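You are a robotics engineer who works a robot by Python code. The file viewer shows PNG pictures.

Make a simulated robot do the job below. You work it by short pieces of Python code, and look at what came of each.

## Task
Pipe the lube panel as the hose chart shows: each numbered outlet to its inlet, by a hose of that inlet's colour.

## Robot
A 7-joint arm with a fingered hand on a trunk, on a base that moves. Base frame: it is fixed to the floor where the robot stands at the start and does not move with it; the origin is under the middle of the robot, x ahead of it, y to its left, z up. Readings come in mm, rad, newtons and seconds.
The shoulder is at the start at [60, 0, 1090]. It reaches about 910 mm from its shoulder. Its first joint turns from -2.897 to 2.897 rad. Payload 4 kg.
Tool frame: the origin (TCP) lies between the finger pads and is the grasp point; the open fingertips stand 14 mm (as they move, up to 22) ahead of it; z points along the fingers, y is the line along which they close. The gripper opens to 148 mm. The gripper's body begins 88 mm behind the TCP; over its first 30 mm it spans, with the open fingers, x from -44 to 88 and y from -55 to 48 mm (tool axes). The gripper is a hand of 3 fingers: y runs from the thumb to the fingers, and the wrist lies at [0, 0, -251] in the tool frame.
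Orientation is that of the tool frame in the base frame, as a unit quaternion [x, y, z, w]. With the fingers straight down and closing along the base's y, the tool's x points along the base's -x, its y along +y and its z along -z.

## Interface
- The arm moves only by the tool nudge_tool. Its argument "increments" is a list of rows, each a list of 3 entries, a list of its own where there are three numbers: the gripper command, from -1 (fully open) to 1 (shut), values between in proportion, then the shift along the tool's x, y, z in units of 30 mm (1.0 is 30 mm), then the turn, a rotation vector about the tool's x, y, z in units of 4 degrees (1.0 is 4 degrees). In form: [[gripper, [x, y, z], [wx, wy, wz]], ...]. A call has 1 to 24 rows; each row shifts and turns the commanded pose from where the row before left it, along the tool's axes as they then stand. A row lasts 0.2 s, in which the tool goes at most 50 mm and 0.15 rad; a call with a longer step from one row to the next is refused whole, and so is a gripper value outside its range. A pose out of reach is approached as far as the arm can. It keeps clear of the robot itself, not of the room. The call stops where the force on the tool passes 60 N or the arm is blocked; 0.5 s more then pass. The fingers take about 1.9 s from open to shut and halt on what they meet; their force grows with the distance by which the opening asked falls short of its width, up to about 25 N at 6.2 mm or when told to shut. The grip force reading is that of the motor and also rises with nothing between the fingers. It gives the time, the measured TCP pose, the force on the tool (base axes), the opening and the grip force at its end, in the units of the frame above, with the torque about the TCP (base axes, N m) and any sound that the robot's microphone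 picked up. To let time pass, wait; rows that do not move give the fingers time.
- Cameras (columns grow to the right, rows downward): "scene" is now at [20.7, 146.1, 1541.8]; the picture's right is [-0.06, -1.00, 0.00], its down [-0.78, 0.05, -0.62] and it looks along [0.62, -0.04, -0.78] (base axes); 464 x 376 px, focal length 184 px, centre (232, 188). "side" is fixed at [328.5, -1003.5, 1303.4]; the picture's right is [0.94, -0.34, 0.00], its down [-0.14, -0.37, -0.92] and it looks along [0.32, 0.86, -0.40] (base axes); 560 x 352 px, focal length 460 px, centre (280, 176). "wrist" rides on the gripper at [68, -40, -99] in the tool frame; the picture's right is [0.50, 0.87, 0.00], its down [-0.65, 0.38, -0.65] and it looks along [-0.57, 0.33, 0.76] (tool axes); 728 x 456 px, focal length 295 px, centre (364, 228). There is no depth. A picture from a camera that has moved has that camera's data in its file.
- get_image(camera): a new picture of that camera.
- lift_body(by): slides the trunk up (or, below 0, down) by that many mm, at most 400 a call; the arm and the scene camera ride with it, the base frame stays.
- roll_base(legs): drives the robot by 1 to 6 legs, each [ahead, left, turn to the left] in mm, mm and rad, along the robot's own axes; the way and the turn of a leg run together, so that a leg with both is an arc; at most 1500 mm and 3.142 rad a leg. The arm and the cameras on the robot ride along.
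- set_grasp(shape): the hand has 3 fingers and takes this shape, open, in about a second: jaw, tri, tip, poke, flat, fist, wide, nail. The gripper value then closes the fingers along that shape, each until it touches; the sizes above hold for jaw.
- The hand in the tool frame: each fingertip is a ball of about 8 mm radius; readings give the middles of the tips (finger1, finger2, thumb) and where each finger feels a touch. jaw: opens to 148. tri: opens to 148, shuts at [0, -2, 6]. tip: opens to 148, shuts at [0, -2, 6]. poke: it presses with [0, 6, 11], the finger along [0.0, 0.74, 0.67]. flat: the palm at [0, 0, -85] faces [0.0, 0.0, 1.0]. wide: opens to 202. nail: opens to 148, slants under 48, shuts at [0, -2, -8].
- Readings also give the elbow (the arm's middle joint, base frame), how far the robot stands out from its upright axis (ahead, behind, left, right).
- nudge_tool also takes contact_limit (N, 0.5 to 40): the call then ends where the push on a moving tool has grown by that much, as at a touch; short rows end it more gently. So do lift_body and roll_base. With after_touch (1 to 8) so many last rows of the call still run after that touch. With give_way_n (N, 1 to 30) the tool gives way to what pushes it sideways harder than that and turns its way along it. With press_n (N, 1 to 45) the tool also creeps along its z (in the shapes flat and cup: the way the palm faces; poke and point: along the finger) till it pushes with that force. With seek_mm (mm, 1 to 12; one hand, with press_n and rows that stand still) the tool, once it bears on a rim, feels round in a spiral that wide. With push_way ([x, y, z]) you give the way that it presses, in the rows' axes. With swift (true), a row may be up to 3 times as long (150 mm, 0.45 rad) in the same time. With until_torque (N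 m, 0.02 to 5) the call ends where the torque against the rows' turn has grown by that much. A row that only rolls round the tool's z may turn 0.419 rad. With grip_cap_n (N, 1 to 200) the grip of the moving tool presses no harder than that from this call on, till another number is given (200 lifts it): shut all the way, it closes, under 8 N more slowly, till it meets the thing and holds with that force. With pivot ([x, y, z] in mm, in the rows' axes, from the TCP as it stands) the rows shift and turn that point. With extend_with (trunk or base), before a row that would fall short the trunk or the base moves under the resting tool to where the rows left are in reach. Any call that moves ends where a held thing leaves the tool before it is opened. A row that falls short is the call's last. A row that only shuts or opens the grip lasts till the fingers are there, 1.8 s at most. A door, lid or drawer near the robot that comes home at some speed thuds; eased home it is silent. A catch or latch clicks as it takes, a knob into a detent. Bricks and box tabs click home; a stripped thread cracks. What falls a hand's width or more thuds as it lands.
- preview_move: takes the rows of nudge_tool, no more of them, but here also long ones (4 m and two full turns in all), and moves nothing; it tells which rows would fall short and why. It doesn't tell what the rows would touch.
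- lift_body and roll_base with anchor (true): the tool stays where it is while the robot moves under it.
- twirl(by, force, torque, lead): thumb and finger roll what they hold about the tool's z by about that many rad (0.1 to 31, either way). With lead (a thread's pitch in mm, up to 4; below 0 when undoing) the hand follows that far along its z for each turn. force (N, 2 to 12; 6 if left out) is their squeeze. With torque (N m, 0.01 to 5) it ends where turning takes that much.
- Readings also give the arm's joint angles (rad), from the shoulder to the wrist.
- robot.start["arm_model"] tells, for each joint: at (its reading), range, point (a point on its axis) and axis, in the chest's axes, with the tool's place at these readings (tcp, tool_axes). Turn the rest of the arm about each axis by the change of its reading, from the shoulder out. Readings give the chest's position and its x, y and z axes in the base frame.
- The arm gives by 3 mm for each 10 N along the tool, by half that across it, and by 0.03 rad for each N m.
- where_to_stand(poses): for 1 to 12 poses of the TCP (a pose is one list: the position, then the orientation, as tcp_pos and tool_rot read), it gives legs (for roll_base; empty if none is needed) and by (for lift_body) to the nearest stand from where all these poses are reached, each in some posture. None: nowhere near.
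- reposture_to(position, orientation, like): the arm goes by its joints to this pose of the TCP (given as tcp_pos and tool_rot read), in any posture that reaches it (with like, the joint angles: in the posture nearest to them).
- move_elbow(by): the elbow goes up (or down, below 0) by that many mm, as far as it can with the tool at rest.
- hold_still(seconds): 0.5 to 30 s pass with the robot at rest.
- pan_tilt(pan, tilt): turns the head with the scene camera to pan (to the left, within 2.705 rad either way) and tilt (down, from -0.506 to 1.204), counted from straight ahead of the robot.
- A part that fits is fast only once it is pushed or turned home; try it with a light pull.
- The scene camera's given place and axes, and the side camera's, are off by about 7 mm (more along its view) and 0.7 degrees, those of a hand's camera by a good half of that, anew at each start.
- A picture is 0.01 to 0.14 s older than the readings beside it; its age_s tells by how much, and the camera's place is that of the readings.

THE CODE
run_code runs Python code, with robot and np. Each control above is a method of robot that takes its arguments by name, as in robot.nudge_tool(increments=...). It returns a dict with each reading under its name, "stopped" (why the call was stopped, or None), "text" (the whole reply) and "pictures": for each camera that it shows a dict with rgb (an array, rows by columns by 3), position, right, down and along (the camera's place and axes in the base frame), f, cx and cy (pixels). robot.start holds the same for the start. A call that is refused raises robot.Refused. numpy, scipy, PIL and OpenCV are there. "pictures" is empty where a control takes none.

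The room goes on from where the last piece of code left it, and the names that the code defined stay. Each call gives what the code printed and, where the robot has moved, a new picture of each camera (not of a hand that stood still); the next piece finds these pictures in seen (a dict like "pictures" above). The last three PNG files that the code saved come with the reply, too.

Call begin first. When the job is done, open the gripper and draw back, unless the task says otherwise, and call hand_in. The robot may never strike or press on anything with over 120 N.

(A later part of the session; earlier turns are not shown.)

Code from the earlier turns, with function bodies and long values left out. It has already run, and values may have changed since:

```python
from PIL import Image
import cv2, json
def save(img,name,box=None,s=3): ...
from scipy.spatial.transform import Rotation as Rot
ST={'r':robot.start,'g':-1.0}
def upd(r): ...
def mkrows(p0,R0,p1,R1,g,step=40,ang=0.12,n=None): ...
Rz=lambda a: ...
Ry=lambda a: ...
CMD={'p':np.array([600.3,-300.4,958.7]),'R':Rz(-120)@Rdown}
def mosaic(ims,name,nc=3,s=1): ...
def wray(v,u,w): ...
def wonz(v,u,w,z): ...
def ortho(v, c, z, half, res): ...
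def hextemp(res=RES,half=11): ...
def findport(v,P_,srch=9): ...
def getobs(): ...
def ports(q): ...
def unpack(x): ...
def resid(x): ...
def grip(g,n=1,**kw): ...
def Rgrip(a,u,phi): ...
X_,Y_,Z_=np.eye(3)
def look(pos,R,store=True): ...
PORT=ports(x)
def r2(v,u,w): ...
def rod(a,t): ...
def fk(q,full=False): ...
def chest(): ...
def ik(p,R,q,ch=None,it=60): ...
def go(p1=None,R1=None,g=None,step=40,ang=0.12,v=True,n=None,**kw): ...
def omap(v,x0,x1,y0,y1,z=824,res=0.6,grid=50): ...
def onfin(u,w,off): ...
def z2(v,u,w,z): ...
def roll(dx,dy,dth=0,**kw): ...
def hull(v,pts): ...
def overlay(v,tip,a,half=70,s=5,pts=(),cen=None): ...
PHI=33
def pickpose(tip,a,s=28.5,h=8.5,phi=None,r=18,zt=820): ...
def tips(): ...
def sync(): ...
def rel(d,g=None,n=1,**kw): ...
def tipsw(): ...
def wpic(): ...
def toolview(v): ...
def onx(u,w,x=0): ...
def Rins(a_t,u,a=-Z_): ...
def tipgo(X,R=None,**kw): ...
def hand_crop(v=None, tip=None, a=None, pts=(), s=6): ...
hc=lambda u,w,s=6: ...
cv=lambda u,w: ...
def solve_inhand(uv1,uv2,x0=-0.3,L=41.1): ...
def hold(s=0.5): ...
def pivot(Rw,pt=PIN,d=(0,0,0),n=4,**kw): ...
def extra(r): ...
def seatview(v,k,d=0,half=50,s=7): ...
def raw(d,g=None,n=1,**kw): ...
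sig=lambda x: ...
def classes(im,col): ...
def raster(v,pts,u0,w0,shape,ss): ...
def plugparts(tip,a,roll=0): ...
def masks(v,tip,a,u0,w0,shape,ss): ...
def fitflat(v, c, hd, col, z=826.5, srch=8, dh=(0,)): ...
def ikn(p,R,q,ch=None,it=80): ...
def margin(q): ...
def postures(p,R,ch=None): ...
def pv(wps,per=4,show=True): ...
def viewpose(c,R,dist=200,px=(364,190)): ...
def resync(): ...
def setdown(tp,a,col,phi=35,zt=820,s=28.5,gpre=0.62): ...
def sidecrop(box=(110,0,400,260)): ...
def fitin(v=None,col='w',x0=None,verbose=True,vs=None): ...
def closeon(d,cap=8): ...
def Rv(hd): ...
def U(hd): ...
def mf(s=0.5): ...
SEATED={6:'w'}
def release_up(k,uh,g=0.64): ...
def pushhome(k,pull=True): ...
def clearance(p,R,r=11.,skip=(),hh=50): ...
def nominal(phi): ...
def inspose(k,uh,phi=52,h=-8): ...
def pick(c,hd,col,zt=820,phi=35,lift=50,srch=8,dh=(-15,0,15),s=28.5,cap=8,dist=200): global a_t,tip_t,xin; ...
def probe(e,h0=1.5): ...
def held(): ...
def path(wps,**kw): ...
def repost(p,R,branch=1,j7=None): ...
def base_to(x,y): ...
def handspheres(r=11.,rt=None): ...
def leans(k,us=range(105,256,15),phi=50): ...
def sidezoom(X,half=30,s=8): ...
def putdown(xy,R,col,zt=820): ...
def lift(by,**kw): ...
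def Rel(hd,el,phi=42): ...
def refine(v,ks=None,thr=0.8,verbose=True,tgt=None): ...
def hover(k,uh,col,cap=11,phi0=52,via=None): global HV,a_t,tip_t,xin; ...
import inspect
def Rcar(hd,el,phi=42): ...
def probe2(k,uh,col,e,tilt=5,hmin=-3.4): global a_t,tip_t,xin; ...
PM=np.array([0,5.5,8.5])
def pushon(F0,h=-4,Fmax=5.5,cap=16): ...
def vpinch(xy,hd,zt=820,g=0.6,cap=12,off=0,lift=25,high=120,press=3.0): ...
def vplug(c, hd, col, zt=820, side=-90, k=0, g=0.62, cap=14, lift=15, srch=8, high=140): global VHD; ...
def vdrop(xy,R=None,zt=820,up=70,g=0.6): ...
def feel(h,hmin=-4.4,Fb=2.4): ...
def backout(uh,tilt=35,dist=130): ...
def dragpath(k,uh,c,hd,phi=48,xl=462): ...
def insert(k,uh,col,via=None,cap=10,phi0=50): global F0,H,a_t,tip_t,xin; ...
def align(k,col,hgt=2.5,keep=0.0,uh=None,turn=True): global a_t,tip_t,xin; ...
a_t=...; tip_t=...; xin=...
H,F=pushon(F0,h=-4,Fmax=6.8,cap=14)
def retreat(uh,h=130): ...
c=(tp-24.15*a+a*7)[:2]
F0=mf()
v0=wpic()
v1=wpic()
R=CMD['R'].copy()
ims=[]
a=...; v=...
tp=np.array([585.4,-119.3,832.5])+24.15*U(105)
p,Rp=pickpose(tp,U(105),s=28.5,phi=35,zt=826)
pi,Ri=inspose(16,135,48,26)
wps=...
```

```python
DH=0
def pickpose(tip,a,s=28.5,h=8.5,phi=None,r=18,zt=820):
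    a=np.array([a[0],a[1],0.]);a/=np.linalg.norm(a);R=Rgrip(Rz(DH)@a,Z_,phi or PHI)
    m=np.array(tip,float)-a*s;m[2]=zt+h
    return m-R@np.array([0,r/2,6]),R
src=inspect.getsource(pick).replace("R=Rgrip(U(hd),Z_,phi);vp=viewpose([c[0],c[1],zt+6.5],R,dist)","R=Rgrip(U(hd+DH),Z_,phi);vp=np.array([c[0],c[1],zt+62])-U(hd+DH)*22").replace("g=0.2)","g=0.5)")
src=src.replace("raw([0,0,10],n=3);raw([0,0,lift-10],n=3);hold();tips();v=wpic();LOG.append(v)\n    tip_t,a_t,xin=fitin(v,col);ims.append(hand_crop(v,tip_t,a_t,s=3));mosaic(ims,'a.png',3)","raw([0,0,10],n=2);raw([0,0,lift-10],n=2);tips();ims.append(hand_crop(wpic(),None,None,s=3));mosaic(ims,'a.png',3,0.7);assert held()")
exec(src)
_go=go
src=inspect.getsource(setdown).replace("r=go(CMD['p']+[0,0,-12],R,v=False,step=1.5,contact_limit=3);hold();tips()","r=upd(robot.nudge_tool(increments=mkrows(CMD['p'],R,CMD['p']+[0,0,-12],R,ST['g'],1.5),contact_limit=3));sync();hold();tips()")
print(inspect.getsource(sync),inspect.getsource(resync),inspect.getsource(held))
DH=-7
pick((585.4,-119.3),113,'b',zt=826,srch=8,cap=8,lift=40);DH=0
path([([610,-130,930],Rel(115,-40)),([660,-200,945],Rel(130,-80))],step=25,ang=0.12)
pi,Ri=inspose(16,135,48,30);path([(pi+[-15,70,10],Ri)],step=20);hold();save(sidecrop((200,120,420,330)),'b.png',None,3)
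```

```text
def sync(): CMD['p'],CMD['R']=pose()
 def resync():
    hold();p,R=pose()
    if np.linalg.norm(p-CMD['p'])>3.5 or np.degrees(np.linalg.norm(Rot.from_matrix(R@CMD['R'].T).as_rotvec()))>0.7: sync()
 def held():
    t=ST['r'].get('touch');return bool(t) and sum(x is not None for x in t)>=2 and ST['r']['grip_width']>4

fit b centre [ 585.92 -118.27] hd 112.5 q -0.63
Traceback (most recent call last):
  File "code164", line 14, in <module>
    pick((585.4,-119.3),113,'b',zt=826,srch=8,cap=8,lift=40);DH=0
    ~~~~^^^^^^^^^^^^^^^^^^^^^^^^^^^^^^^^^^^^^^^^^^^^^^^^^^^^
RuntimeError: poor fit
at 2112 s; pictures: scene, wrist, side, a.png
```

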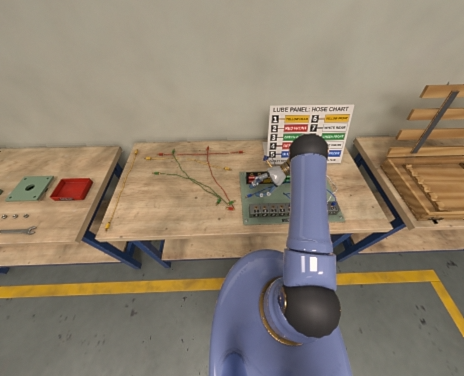

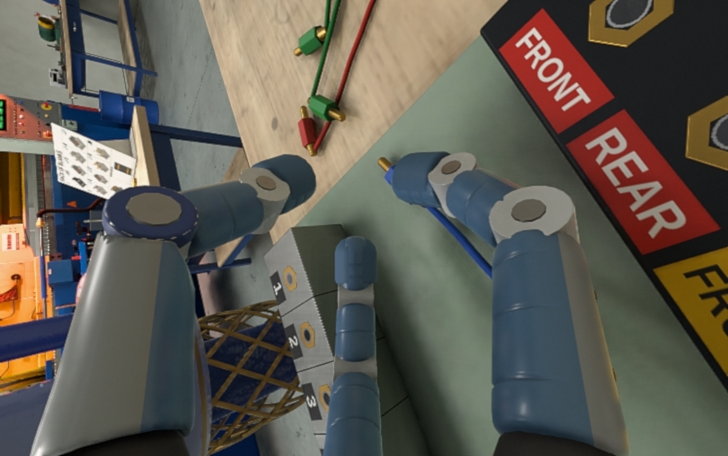

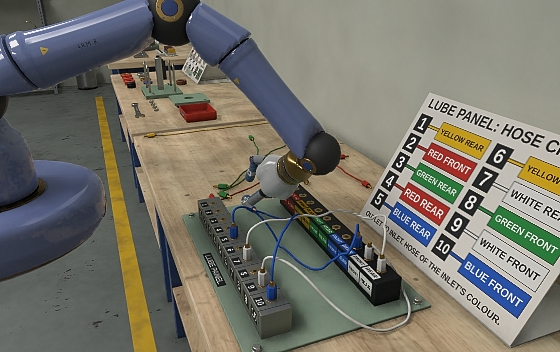

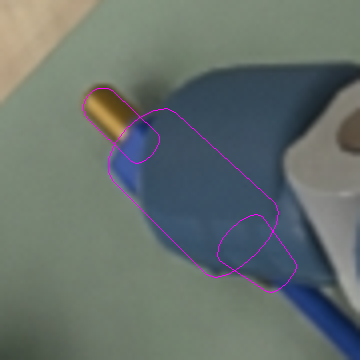

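```python
def held():
    t=ST['r'].get('touch');return bool(t) and sum(x is not None for x in t)>=2
def setdown(tp,a,col,phi=35,zt=820,s=28.5,gpre=0.62):
    p,R=pickpose(tp,a,s=s,phi=phi,zt=zt)
    go(p+[0,0,30],R,g=gpre,v=False,step=20);grip(gpre,2);resync()
    go(p+[0,0,8],R,v=False,step=10);hold()
    hd=np.degrees(np.arctan2(a[1],a[0]))
    r=upd(robot.nudge_tool(increments=mkrows(CMD['p'],R,CMD['p']+[0,0,-12],R,gpre,1.5),contact_limit=3));sync();hold()
    fz=tipsw()[:2,2]
    v=wpic();dz=zt+8.3-(v['t']+v['R']@np.array([0,ST['r']['grip_width']*0.25+3.7,6]))[2];print('finger z',fz,'dz %.1f'%dz,ST['r'].get('touch'))
    v['t']=v['t']+[0,0,np.clip(dz,-2,2)]
    tp2,a2,q=fitflat(v,(tp-24.15*a)[:2],hd,col,z=zt+6.5,srch=4)
    p2,R2=pickpose(tp2,a2,s=s,phi=phi,zt=zt);d=p2-v['t'];d[2]=0;print('correction',d,'dh %.1f'%np.degrees(Rot.from_matrix(R2@v['R'].T).as_rotvec()[2]))
    return v,tp2,a2,d
def pick(c,hd,col,zt=820,phi=35,lift=40,srch=8,dh=(-15,0,15),s=28.5,cap=8,dist=190,off=0,qmin=0.2):
    global DH;DH=off
    R=Rgrip(U(hd+DH),Z_,phi);vp=viewpose([c[0],c[1],zt+6.5],R,dist)
    if np.linalg.norm(CMD['p']-vp)>60: path([(vp+[0,0,50],R)],g=0.2)
    path([(vp,R)],g=0.2);resync();v=wpic()
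    tp,a,q=fitflat(v,c,hd,col,z=zt+6.5,srch=srch,dh=dh);ims=[cv2.resize(overlay(v,tp,a,half=45,s=4),(360,360))]
    if q<qmin: mosaic(ims,'a.png',1);raise RuntimeError('poor fit')
    v,tp2,a2,d=setdown(tp,a,col,phi=phi,zt=zt,s=s);ims.append(cv2.resize(overlay(v,tp2,a2,half=60,s=3),(360,360)))
    if np.linalg.norm(d)>6 or min(tipsw()[:2,2])>zt+12: mosaic(ims,'a.png',2);raise RuntimeError('bad setdown')
    closeon(d,cap);raw([0,0,10],n=2);raw([0,0,lift-10],n=2);tips();ims.append(hand_crop(wpic(),None,None,s=3));mosaic(ims,'a.png',3,0.7);DH=0;assert held()
R=Rgrip(U(106),Z_,35);print(clearance(viewpose([585.4,-119.3,832.5],R,180),R,40))
pick((585.4,-119.3),113,'b',zt=826,off=-7,dist=180)
path([([610,-130,930],Rel(115,-40)),([660,-200,945],Rel(130,-80))],step=25,ang=0.12)
pi,Ri=inspose(16,135,48,30);path([(pi+[-15,70,10],Ri)],step=20);hold();save(sidecrop((200,120,420,330)),'b.png',None,3)
```

```text
[('f30', 'ib', -10.1), ('body', 'ib', 26.8), ('arm', 'ib', 41.1)]
fit b centre [ 585.62 -117.79] hd 112.8 q 0.30
t 2113.9 p [593.7, -122.8, 870.6] F [0.4, 0.1, 0.9] w 32.8 ff 0.0 stop None
   err [ 6.46 -1.24 -4.71] [-0.08  0.55  0.27]
finger z [835.85 835.85] dz -0.3 [[22.2, 16.7, 11.5], [-22.0, 17.5, 10.8], None]
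fit b centre [ 585.41 -118.12] hd 112.6 q 0.52
correction [ 0.22 -0.8   0.  ] dh -0.3
w 19.2 ff 7.7 tips [[13.2, 3.2, 3.0], [-11.3, 3.4, 2.7], [0.1, -10.3, 1.7]] touch [[8.8, 5.1, 4.4], [-6.3, 5.1, 4.7], None] F [0.46, -0.07, 3.3]
   z [835.61 835.71 847.5 ]
w 18.7 ff 7.6 tips [[11.3, 3.4, 3.3], [-11.2, 3.3, 2.3], [0.1, -10.3, 1.7]] touch [[6.5, 6.5, 6.0], [-6.4, 5.8, 6.7], None] F [0.2, 0.2, -1.1]
at 2158 s; pictures: scene, wrist, side, a.png, b.png
```

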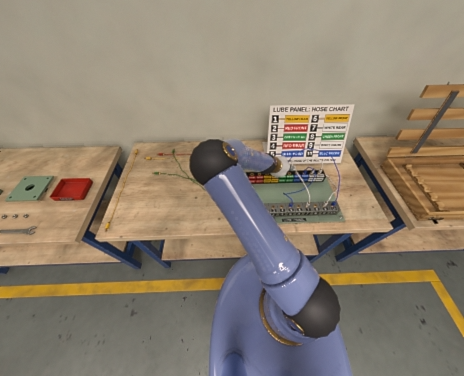

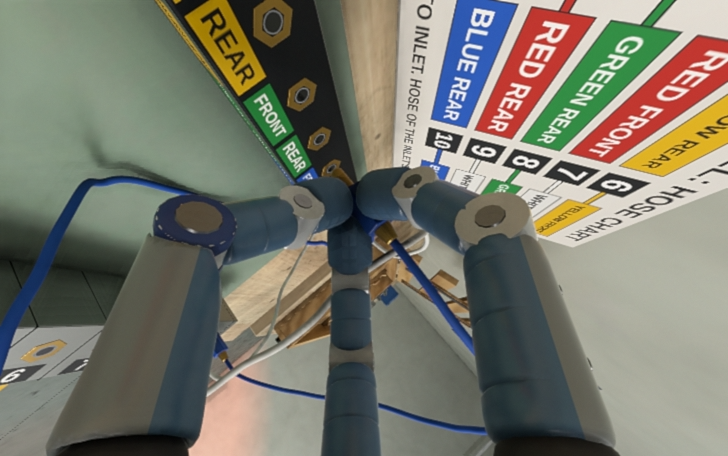

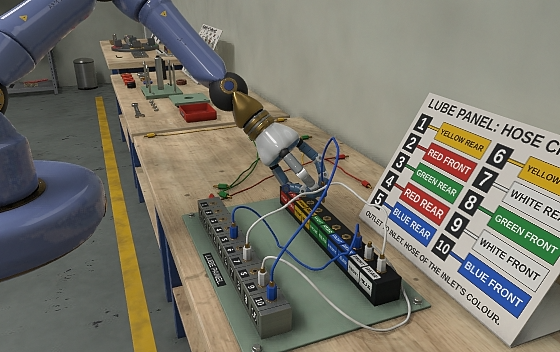

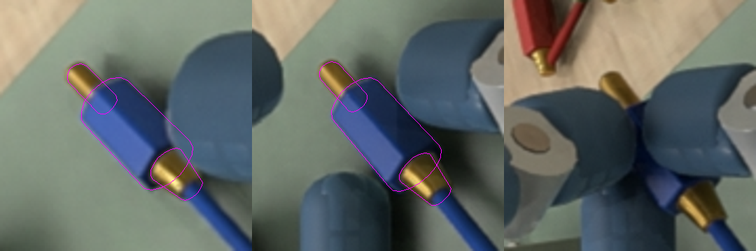

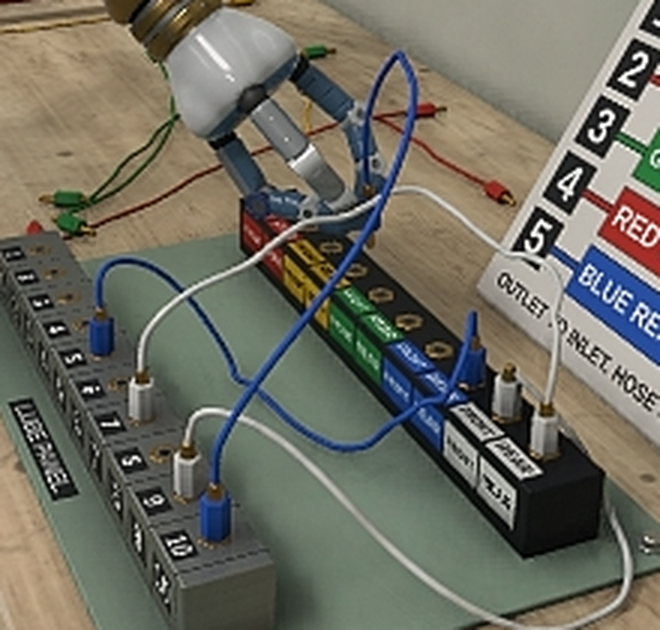

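```python
def insert(k,uh,col,via=None,cap=10,phi0=50):
    global tip_t,a_t,xin,F0,H
    tt,aa=nominal(phi0);R=Rins(aa,U(uh))
    if via is not None: path([(PORT[k]+np.array(w,float)-R@tt,R) for w in via],step=20)
    path([(PORT[k]+[0,0,22]-R@tt,R)],step=15);grip(1,2,grip_cap_n=cap);resync()
    v=wpic();tip_t,a_t,xin=fitin(v,col);ims=[hand_crop(v,tip_t,a_t,s=3)];phi=xin[3]*2
    if not(25<phi<80) or abs(xin[4]*2)>12 or not held(): mosaic(ims,'b.png',1);raise RuntimeError('odd fit')
    keep=float(np.clip(phi-58,0,17)+np.clip((phi-50)*0.4,0,3));tg=-Z_+U(uh)*np.tan(np.radians(keep))
    R=Rins(a_t,U(uh),tg);print('keep %.0f'%keep,'clear',clearance(PORT[k]+[0,0,-4]-R@tip_t,R))
    path([(PORT[k]+[0,0,7]-R@tip_t,R)],step=10);resync()
    im,e=align(k,col,hgt=3,keep=keep,uh=uh);ims.append(im)
    for tr in range(3):
        im,e=align(k,col,hgt=1.5,keep=keep,uh=uh,turn=False);ims.append(im)
        H,F0,F=feel(1.5,hmin=-3.4)
        if H<-2 or not held() or keep>9:break
        raw([0,0,4.5],n=2);hold()
    tips();ims.append(hand_crop(None,tip_t,a_t,s=3))
    if H>-2 or not held(): print('NOT IN');mosaic(ims,'b.png',4,0.8);return False
    u=U(uh);w=np.cross(u,Z_);turn=max(0,xin[3]*2-keep-48);n=max(1,int(np.ceil(max(turn,keep)/5)))
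    if turn+keep>1:
      for i in range(n):
        pivot(Rot.from_rotvec(w*np.radians(turn/n)).as_matrix(),pt=PM,d=u*(24*np.tan(np.radians(keep))/n)+[0,0,-0.7],n=2);H-=0.7;F=mf()-F0;print(' pivot',F)
    H,F=pushon(F0,h=H,Fmax=6.5,cap=14);tips()
    ims+=[hand_crop(None,None,None,s=3),cv2.resize(sidezoom(PORT[k]+[0,0,15],half=30,s=6),(360,360))];mosaic(ims,'b.png',3,0.8);return True
insert(16,135,'b',phi0=46)
```

```text
inhand mid [-0.33  6.53 10.13] phi 47.4 yaw 2.1 tip [  0.68 -13.34  28.39] score 53
keep 0 clear [('f270', 'ib', 7.2), ('f30', 'ib', 17.3), ('f150', 'ib', 18.1)]
inhand mid [-0.34  6.39 10.68] phi 47.5 yaw 1.4 tip [  0.34 -13.5   28.93] score 46
  e [-1.61 -0.47  5.94] a [-0.01 -0.01 -1.  ]
inhand mid [-0.36  6.28 10.69] phi 47.3 yaw 1.3 tip [  0.25 -13.56  28.99] score 48
  e [ 0.12 -0.04  3.1 ] a [-0.  0. -1.]
feel [(0.5, 0.0), (-0.5, -0.1), (-1.5, -0.2), (-2.5, 0.4), (-3.5, 0.9)] [-0.48 -0.26  0.87]
w 9.3 ff 10.1 tips [[9.8, 1.9, 4.2], [-10.2, 2.1, 4.8], [0.5, -6.5, 2.3]] touch [[6.2, 3.1, 8.3], [-4.8, 2.7, 8.0], None] F [-0.34, -0.02, 0.83]
pushon [(-4.8, 2.7), (-6.1, 3.1), (-7.4, 2.8), (-8.7, 3.9), (-10.0, 4.5), (-11.3, 6.0), (-12.6, 8.3)] [-0.89  0.35  8.28]
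w 6.1 ff 13.7 tips [[10.1, 2.9, 5.5], [-9.6, 2.5, 5.2], [0.3, -3.4, 2.0]] touch [[6.5, 5.1, 8.7], [-4.7, 4.2, 8.9], None] F [-0.75, 0.59, 8.24]
at 2181 s; pictures: scene, wrist, side, b.png
```

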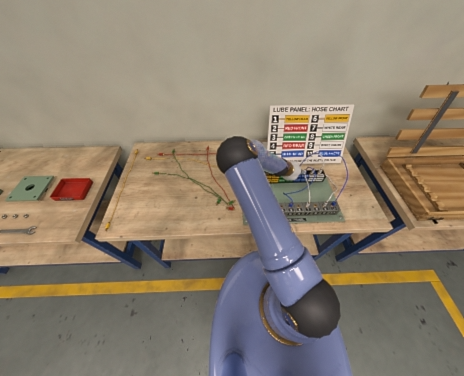

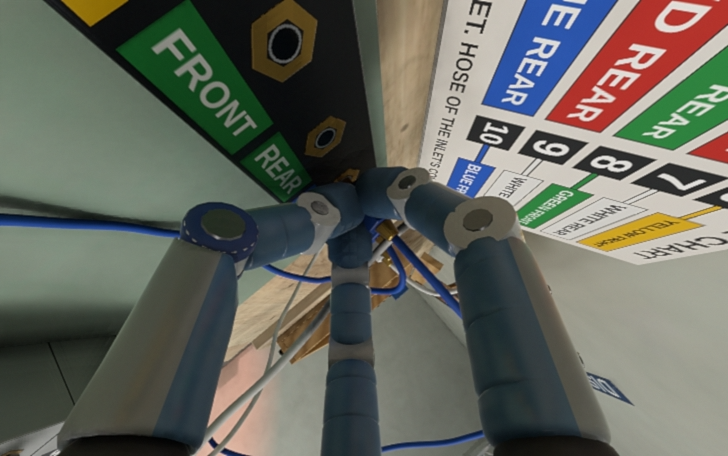

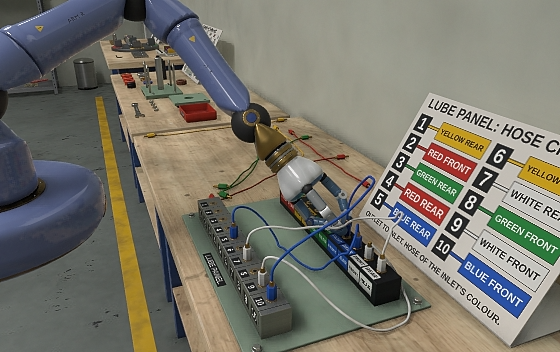

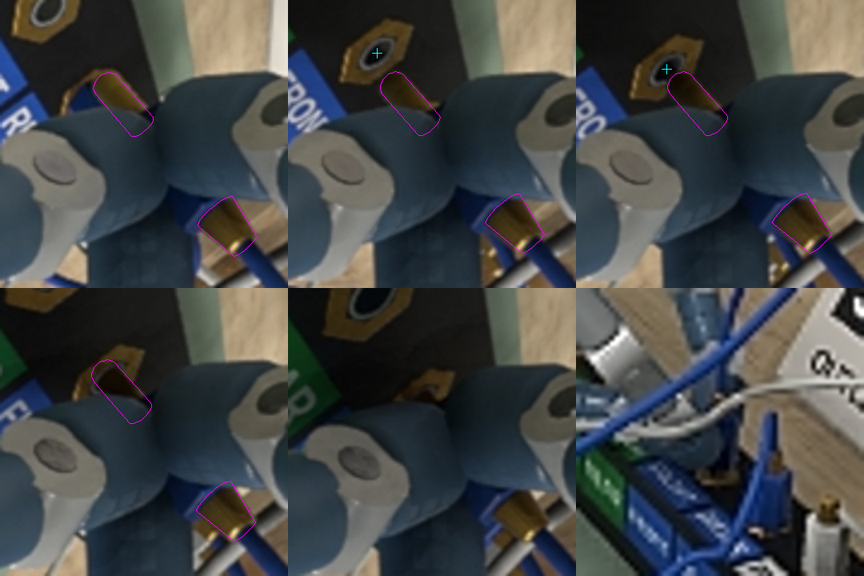

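```python
release_up(16,115,g=0.66);v=refine(wpic());ims=[seatview(v,16,4,half=80,s=3),cv2.resize(sidezoom(PORT[16]+[0,0,25],half=40,s=6),(480,480))];mosaic(ims,'a.png',2);tips()
```

```text
refine [(14, 0.98), (15, 0.99)] [-0.14  0.22 -0.57] res 0.07
w 24.5 ff 0.1 tips [[18.0, 11.3, 5.8], [-18.4, 10.2, 6.7], [0.0, -20.5, 6.5]] touch None F [-0.35, 0.07, 0.1]
at 2188 s; pictures: scene, wrist, side, a.png
```

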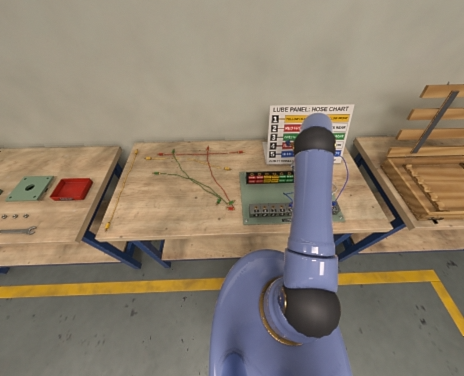

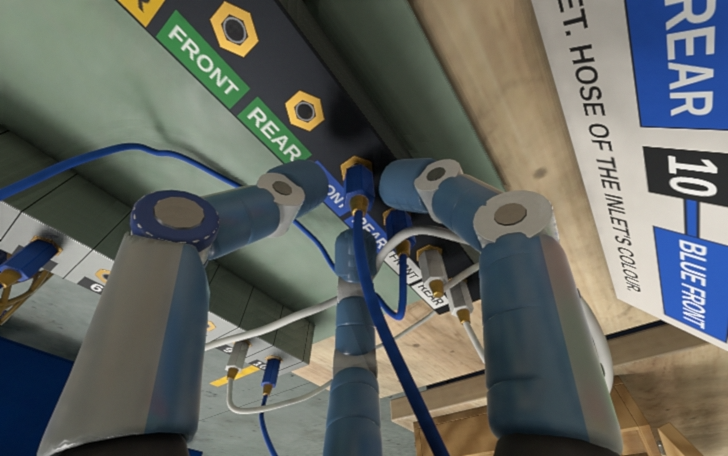

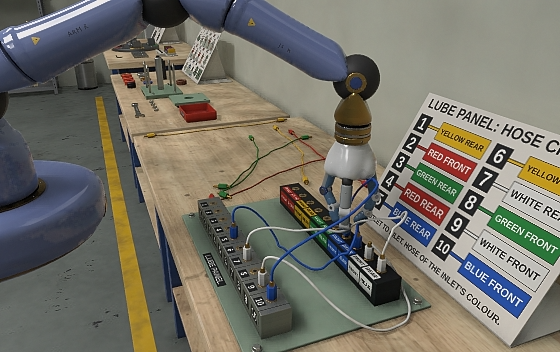

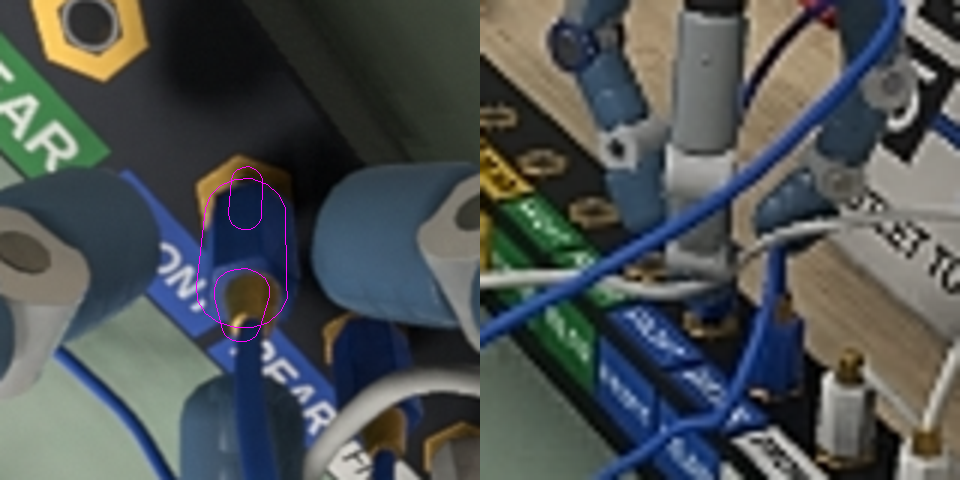

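```python
ok,ims=pushhome(16)
if ok: SEATED[16]='b'
def backout(uh,tilt=45,dist=150):
    u=U(uh);w=np.cross(u,Z_);p0,R0=CMD['p'].copy(),CMD['R'].copy()
    Rt=lambda t:Rot.from_rotvec(-w*np.radians(t)).as_matrix()@R0
    for p_,R_ in ((p0+[0,0,14],Rt(tilt/2)),(p0+u*10+[0,0,26],Rt(tilt)),(p0+u*50+[0,0,40],Rt(tilt)),(p0+u*dist+[0,0,55],Rt(tilt))):
        r=go(p_,R_,v=False,step=10,ang=0.07,contact_limit=3)
        if r['stopped']: print('SNAG');return False
    return True
if ok: print(backout(112))
ims.append(cv2.resize(sidecrop((190,120,420,350)),(360,360)));mosaic(ims,'a.png',3)
```

```text
refine [(14, 0.98), (15, 0.99)] [-0.15  0.22 -0.58] res 0.07
w 4.7 ff 25.1 tips [[10.7, 6.9, 6.6], [-11.2, 4.8, 6.2], [0.2, -9.1, 5.9]] touch [[6.4, 4.5, 6.2], [-7.4, 3.1, 5.9], [1.4, -5.3, 5.9]] F [-0.71, 0.66, 0.18]
[(2.2, -0.2), (4.7, -1.8), (7.1, -2.1), (8.0, -2.3), (11.0, -2.7), (12.7, -1.8), (13.4, -4.4), (15.1, -6.0), (16.9, -4.8), (15.7, -7.4, 'heard: snap'), (17.4, -7.6)]
  pull [ 5.37  3.86 -5.08] -5.6
refine [(14, 0.98), (15, 0.92)] [-0.24  0.4  -0.61] res 0.14
SNAP
t 2215.8 p [692.0, -351.1, 926.7] F [-0.2, 0.5, -0.1] w 25.5 ff 0.1 stop None
   err [-2.35 -2.07  4.4 ] [-0.27  0.38  0.14]
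True
at 2223 s; pictures: scene, wrist, side, a.png
```

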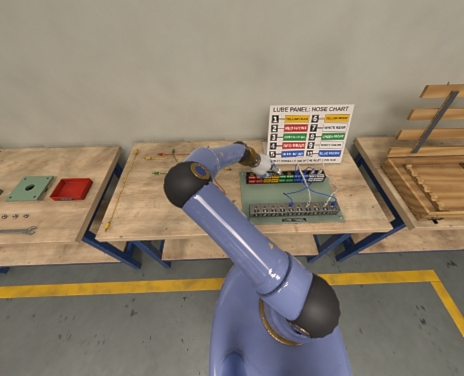

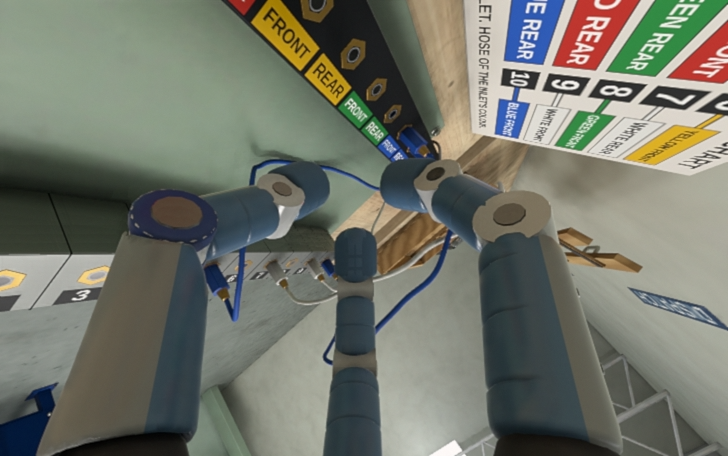

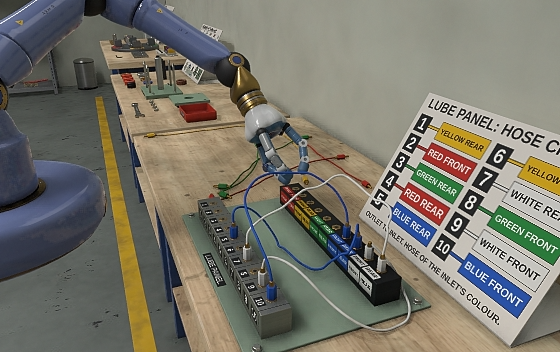

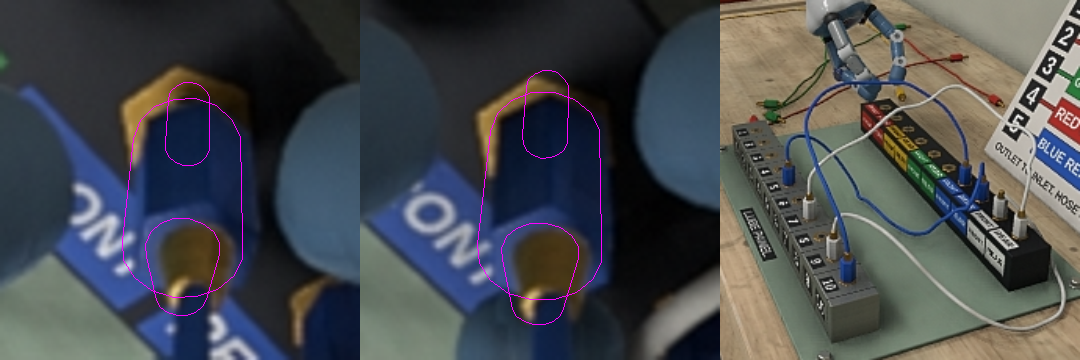

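```python
SEATED[16]='b'
def home(hd=150,p=None):
    q=ST['r']['joint angles']
    if q[1]<0 or q[5]<0 or abs(q[2])>1.3 or abs(q[4])>1.6: repost(CMD['p'],CMD['R'])
path([([620,-120,1020],CMD['R']),([600,-100,1090],Rv(150))],g=0.2);home()
base_to(78,300)
path([([700,360,1020],Rv(100))]);hold();v=wpic();print(ST['r']['joint angles'])
tp,a,q=fitflat(v,(740,375),90,'g',z=826.5,srch=16,dh=(-15,0,15));c=(tp-24.15*a)[:2];hd=np.degrees(np.arctan2(a[1],a[0]))
ims=vplug(c,hd,'g',side=90,k=-1,cap=14,high=0);mosaic(ims,'a.png',2,0.6);print(VHD,ST['r']['joint angles'])
h0=VHD[0]+VHD[1]
wps=[([700,280,1000],Rv(h0)),([610,100,1220],Rv(h0+20)),([560,10,1370],Ry(-30)@Rv(h0+30)),([520,420,1350],Ry(-30)@Rv(h0+150)),([490,300,1230],Ry(-15)@Rv(h0+175)),([470,130,1040],Rv(h0+180)),([458,0,860],Rv(h0+180))]
r=pv(wps,per=3)
```

```text
rolled [80.0, 300.6, -0.002] [80.1, 299.6, 1143.0] None []
[-0.541, 0.871, -0.791, 1.246, 0.606, 1.265, 1.15]
fit g centre [735.93 374.51] hd 89.0 q 0.61
clear [('f30', 6, 99.0), ('f30', 8, 99.0), ('f30', 18, 99.0)]
fit g centre [737.47 373.86] hd 89.9 q -0.02
Traceback (most recent call last):
  File "code169", line 10, in <module>
    ims=vplug(c,hd,'g',side=90,k=-1,cap=14,high=0);mosaic(ims,'a.png',2,0.6);print(VHD,ST['r']['joint angles'])
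  File "code136", line 9, in vplug
    if q<0.2: save(im0,'a.png',None,1);raise RuntimeError('poor fit')
                                       ^^^^^^^^^^^^^^^^^^^^^^^^^^^^^^
RuntimeError: poor fit
at 2236 s; pictures: scene, wrist, side, a.png
```

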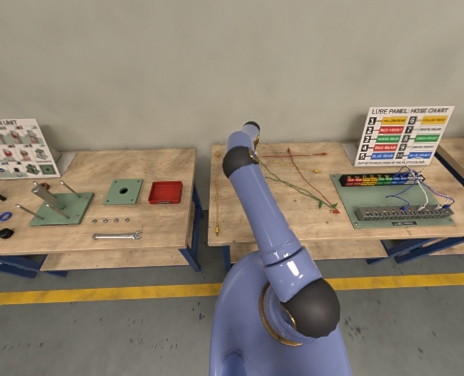

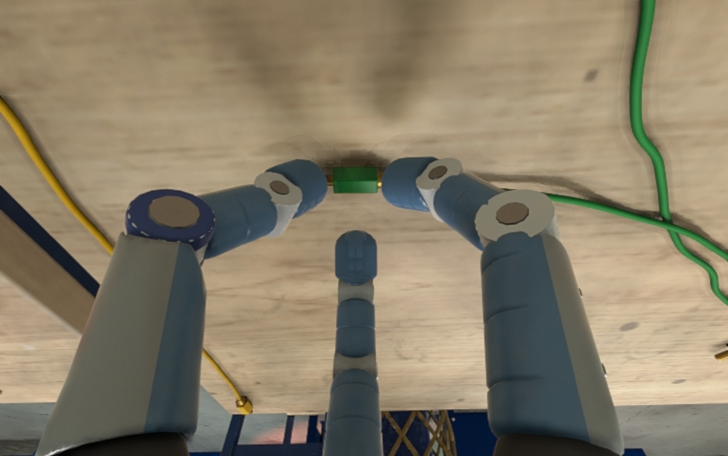

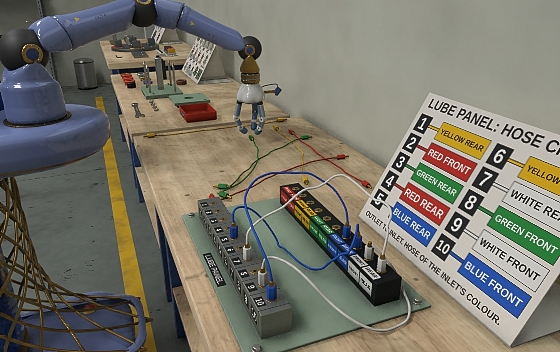

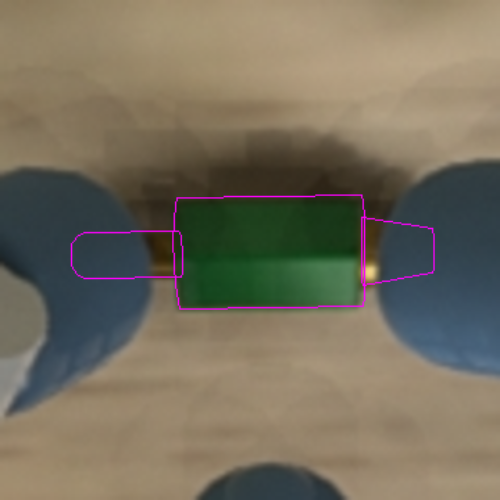

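```python
src=inspect.getsource(vplug).replace("if q<0.2:","if q<-0.25:");exec(src)
ims=vplug((737.4,374),90,'g',side=90,k=-1,cap=14,high=0,srch=4);mosaic(ims,'a.png',2,0.6);print(VHD,ST['r']['joint angles'])
h0=VHD[0]+VHD[1]
wps=[([700,280,1000],Rv(h0)),([610,100,1220],Rv(h0+20)),([560,10,1370],Ry(-30)@Rv(h0+30)),([520,420,1350],Ry(-30)@Rv(h0+150)),([490,300,1230],Ry(-15)@Rv(h0+175)),([470,130,1040],Rv(h0+180)),([458,0,860],Rv(h0+180))]
r=pv(wps,per=3)
```

```text
clear [('f30', 6, 99.0), ('f30', 8, 99.0), ('f30', 18, 99.0)]
fit g centre [738.01 373.25] hd 90.5 q -0.02
down [829.03 829.21 829.56] [-0.75  0.1   2.85]
w 15.5 ff 4.4 tips [[11.4, 5.7, 3.3], [-15.0, 8.5, 6.1], [-0.1, -15.2, 5.9]] touch [[6.5, 8.3, 7.5], [-10.0, 6.9, 9.1], [-1.5, -9.2, 8.2]] F [0.55, 1.03, 3.26]
w 13.6 ff 10.1 tips [[9.1, 3.9, 4.1], [-11.0, 7.1, 4.3], [0.3, -9.8, 3.3]] touch [[6.1, 6.0, 12.0], [-6.7, 5.3, 7.7], [-2.1, -5.7, 8.1]] F [0.22, -0.25, 0.02]
(np.float64(90.54127691496467), -30) [-0.48, 1.262, -0.777, 1.052, 0.836, 1.119, 1.819]
PV: every row is in reach
fingertips at the last pose, as now bent (base frame): [[452.0, 8.0, 854.0], [472.0, 0.0, 854.0], [454.0, -10.0, 854.0]]
at 2246 s; pictures: scene, wrist, side, a.png
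```

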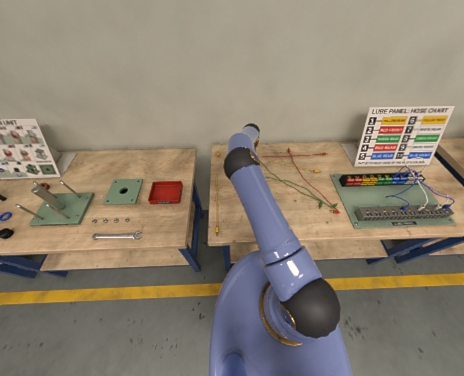

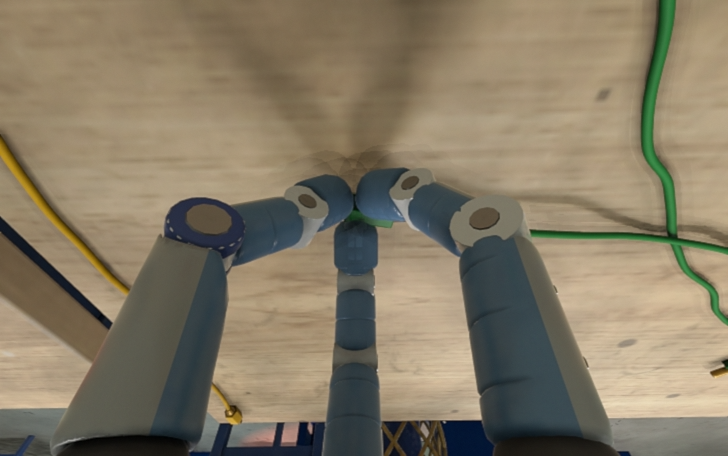

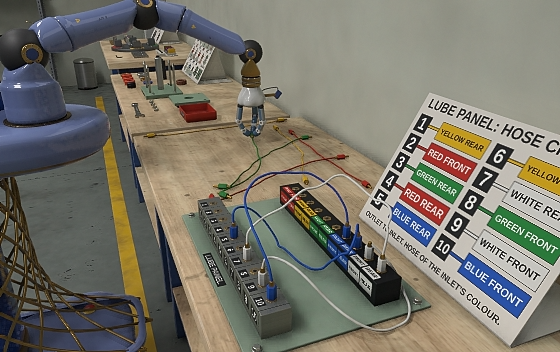

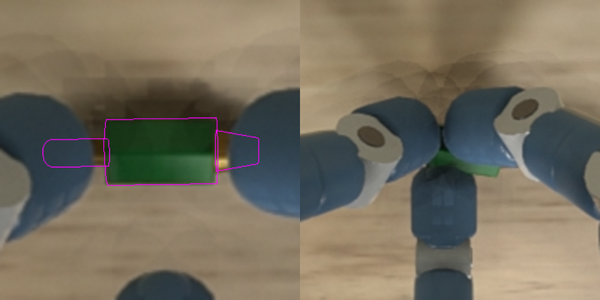

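```python
path([([700,280,1000],Rv(h0)),([600,120,1210],Rv(h0+20)),([535,30,1300],Ry(-20)@Rv(h0+30)),([530,25,1385],Ry(-30)@Rv(h0+30))],step=22);hold();tips()
save(sidecrop((130,60,400,260)),'a.png',None,2)
```

```text
w 13.6 ff 14.1 tips [[8.2, 4.2, 3.1], [-12.4, 5.8, 4.8], [0.5, -7.9, 3.1]] touch [[4.5, 5.6, 11.6], [-8.9, 5.5, 8.8], [-1.8, -6.6, 8.6]] F [-0.01, 0.04, -0.26]
at 2257 s; pictures: scene, wrist, side, a.png
```

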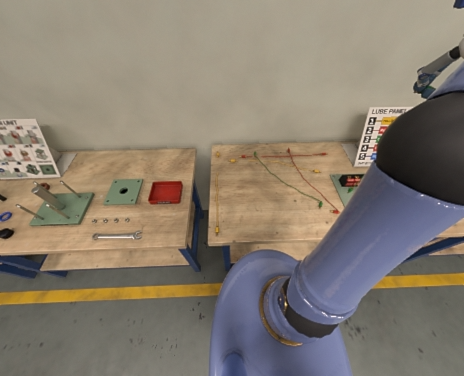

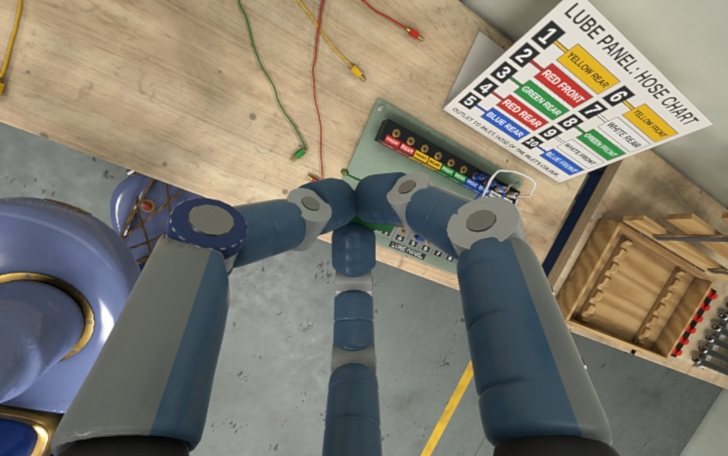

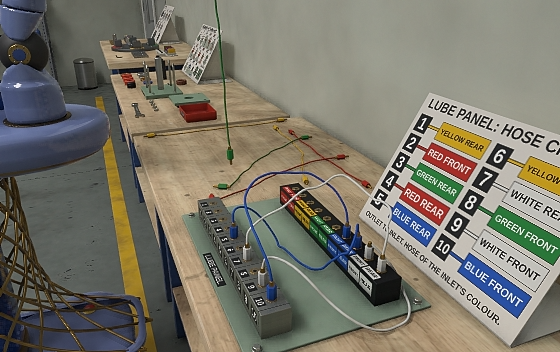

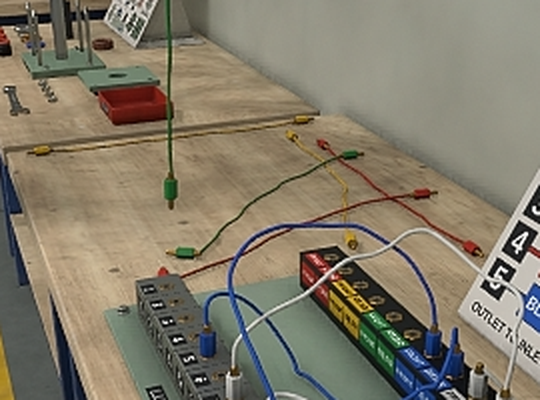

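```python
def laylane(hF,x0=500,y0=470,x1=458,y1=-5,hd=-90):
    wps=[([x0+15,y0-50,1345],Ry(-30)@Rv(hF-25)),([x0,y0-75,1305],Ry(-25)@Rv(hF-10)),([x0-10,y0-210,1240],Ry(-15)@Rv(hF)),([x1+15,y0-350,1120],Rv(hF)),([x1+3,y1+25,960],Rv(hF)),([x1,y1,870],Rv(hF))]
    r=pv(wps,per=4,show=False);assert 'every row' in r['text'],r['text']
    path(wps,step=22)
laylane(h0+183)
vdrop((458,-5),up=130);hold();v=wpic()
tp,a,q=fitflat(v,(458,-5),-90,'g',z=826.5,srch=16,dh=(-20,0,20));c=(tp-24.15*a)[:2];hd=np.degrees(np.arctan2(a[1],a[0]))
path([([470,20,1100],Rel(-90,-35))]);home()
```

```text
drop at [459.4  -6.9 839. ]
fit g centre [461.64   8.06] hd -111.2 q 0.60
at 2283 s; pictures: scene, wrist, side
```

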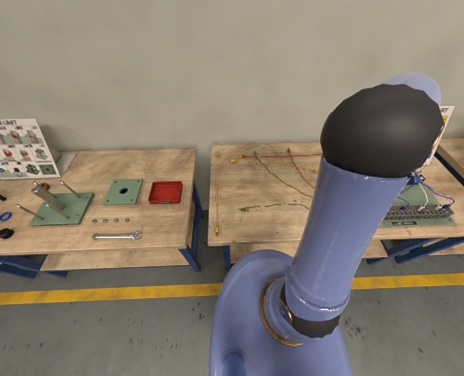

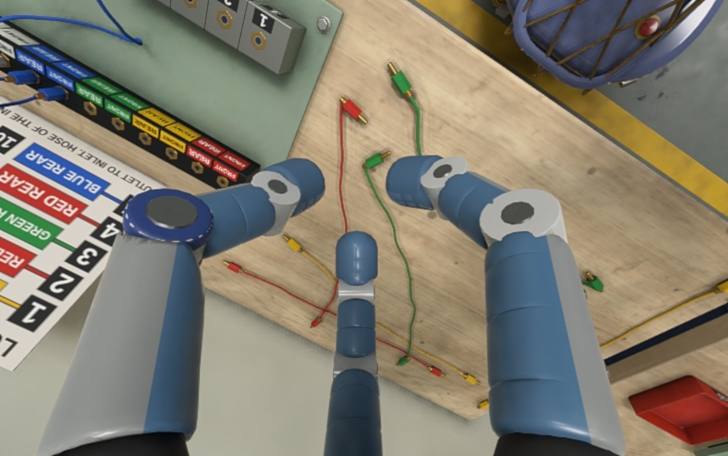

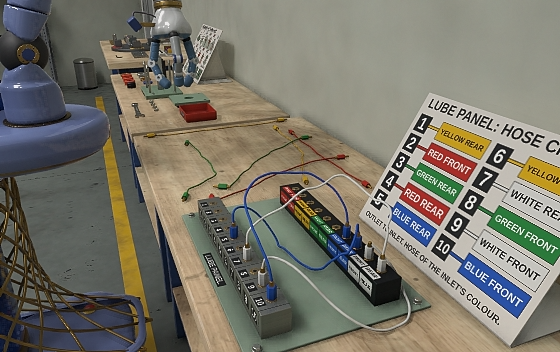

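```python
base_to(-35,-100);path([([470,20,1090],Rel(hd,-35))]);home();print(ST['r']['joint angles'])
def dragpath(k,uh,c,hd,phi=48,xl=445,over=50):
    pi,Ri=inspose(k,uh,phi,26);y=PORT[k][1]
    return [([xl+8,c[1]-70,900],Rel((hd-90)/2,-3)),([xl,y-over,925],Rel(-95,-5)),([xl+22,y-over*0.4,940],Rel((-95+uh-360)/2,-50)),(pi+[-6,0,12],Ri)]
p,Rp=pickpose(tp,a,s=28.5,phi=35,zt=820);pi,Ri=inspose(2,225,48,26)
r=pv([(p+[0,0,100],Rp),(p,Rp)]+dragpath(2,225,c,hd)+[(pi,Ri),(PORT[2]+[0,0,30],Rv(215))],per=3)
leans(2,range(195,256,15))
```

```text
rolled [-35.9, -105.7, -0.002] [-35.0, -105.9, 1141.8] None []
[-0.984, 0.658, -0.958, 1.482, 0.333, 1.372, -1.183]
PV: every row is in reach
fingertips at the last pose, as now bent (base frame): [[500.0, -192.0, 895.0], [523.0, -225.0, 895.0], [482.0, -229.0, 895.0]]
195 held ('f30', 'ob', 12.8) open ('f30', 'ob', 18.3) tripod ('f30', 'ob', 13.0)
210 held ('f30', 'ob', 12.8) open ('f30', 'ob', 18.3) tripod ('f30', 'ob', 13.0)
225 held ('f30', 'ob', 12.8) open ('f30', 'ob', 18.3) tripod ('f30', 'ob', 13.0)
240 held ('f30', 'ob', 12.8) open ('f30', 'ob', 18.3) tripod ('f30', 'ob', 13.0)
255 held ('f270', 4, 3.7) open ('f270', 4, 3.5) tripod ('f30', 'ob', 13.0)
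at 2290 s; pictures: scene, wrist, side
```

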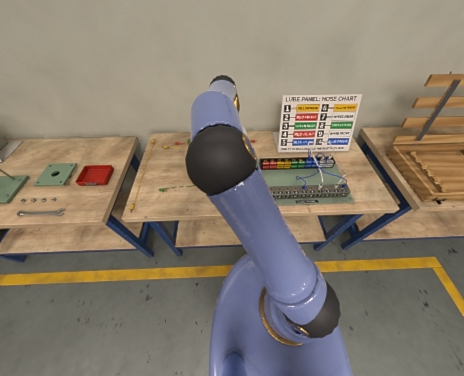

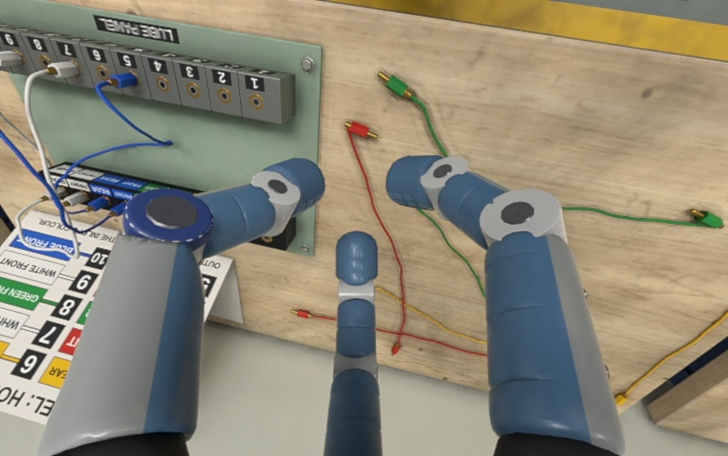

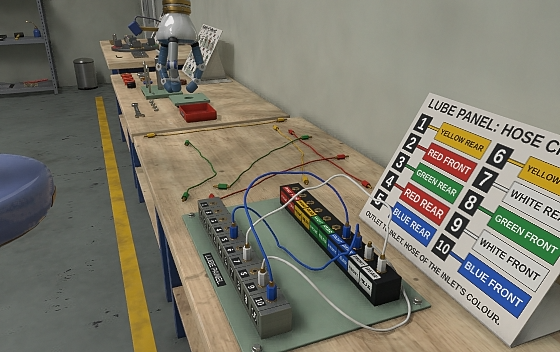

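```python
pick(c,hd,'g',zt=820)
path(dragpath(2,225,c,hd),step=25,ang=0.12)
insert(2,225,'g')
```

```text
fit g centre [459.89   7.61] hd -111.1 q 0.50
finger z [828.9  828.04] dz 0.1 [[21.9, 17.7, 11.3], [-21.5, 18.2, 10.6], None]
fit g centre [460.19   8.71] hd -111.2 q 0.65
correction [-0.82 -0.57  0.  ] dh 0.2
w 8.1 ff 8.3 tips [[12.0, 4.2, 3.9], [-12.0, 2.8, 5.6], [-0.1, -7.0, 4.9]] touch [[7.6, 5.4, 7.3], [-6.6, 6.3, 6.7], [-0.3, -3.5, 8.4]] F [-0.48, -0.56, 6.91]
   z [829.07 829.16 837.65]
w 6.4 ff 8.2 tips [[10.5, 4.0, 4.7], [-11.6, 3.7, 5.0], [0.0, -3.5, 2.6]] touch [[5.8, 4.7, 7.3], [-6.0, 5.5, 7.9], None] F [0.0, -0.5, -0.8]
inhand mid [-0.52  9.11 11.17] phi 53.4 yaw 0.4 tip [ -0.34 -12.57  27.26] score 55
keep 1 clear [('f270', 'ob', 2.7), ('f30', 'ob', 15.9), ('f150', 'ob', 16.0)]
inhand mid [-0.59  9.   11.12] phi 54.4 yaw 0.8 tip [ -0.2  -12.96  26.82] score 54
  e [-0.16 -2.76  7.59] a [-0.04 -0.03 -1.  ]
inhand mid [-0.5   8.96 11.08] phi 55.1 yaw 0.8 tip [ -0.12 -13.18  26.53] score 54
  e [-0.09 -0.26  3.39] a [-0.02 -0.02 -1.  ]
feel [(0.5, -0.2), (-0.5, 0.7), (-1.5, 1.3), (-2.5, 0.9), (-3.5, 1.3)] [-0.13 -0.52  1.34]
w 6.1 ff 10.1 tips [[9.6, 4.5, 5.9], [-10.2, 4.4, 5.0], [0.0, -3.5, 2.6]] touch [[5.6, 4.8, 9.3], [-5.4, 4.8, 9.2], None] F [-0.18, -0.3, 1.08]
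 pivot [0.33 0.23 1.79]
 pivot [0.79 0.05 1.73]
pushon [(-6.2, 4.0), (-7.5, 3.3), (-8.8, 3.5), (-10.1, 5.2), (-11.4, 7.0)] [0.33 0.2  6.96]
w 5.8 ff 13.8 tips [[9.6, 4.5, 5.9], [-9.5, 4.7, 5.5], [0.3, -1.6, 1.7]] touch [[5.3, 6.1, 8.2], [-6.2, 7.1, 9.1], None] F [0.28, 0.42, 6.7]
at 2342 s; pictures: scene, wrist, side, a.png, b.png
```

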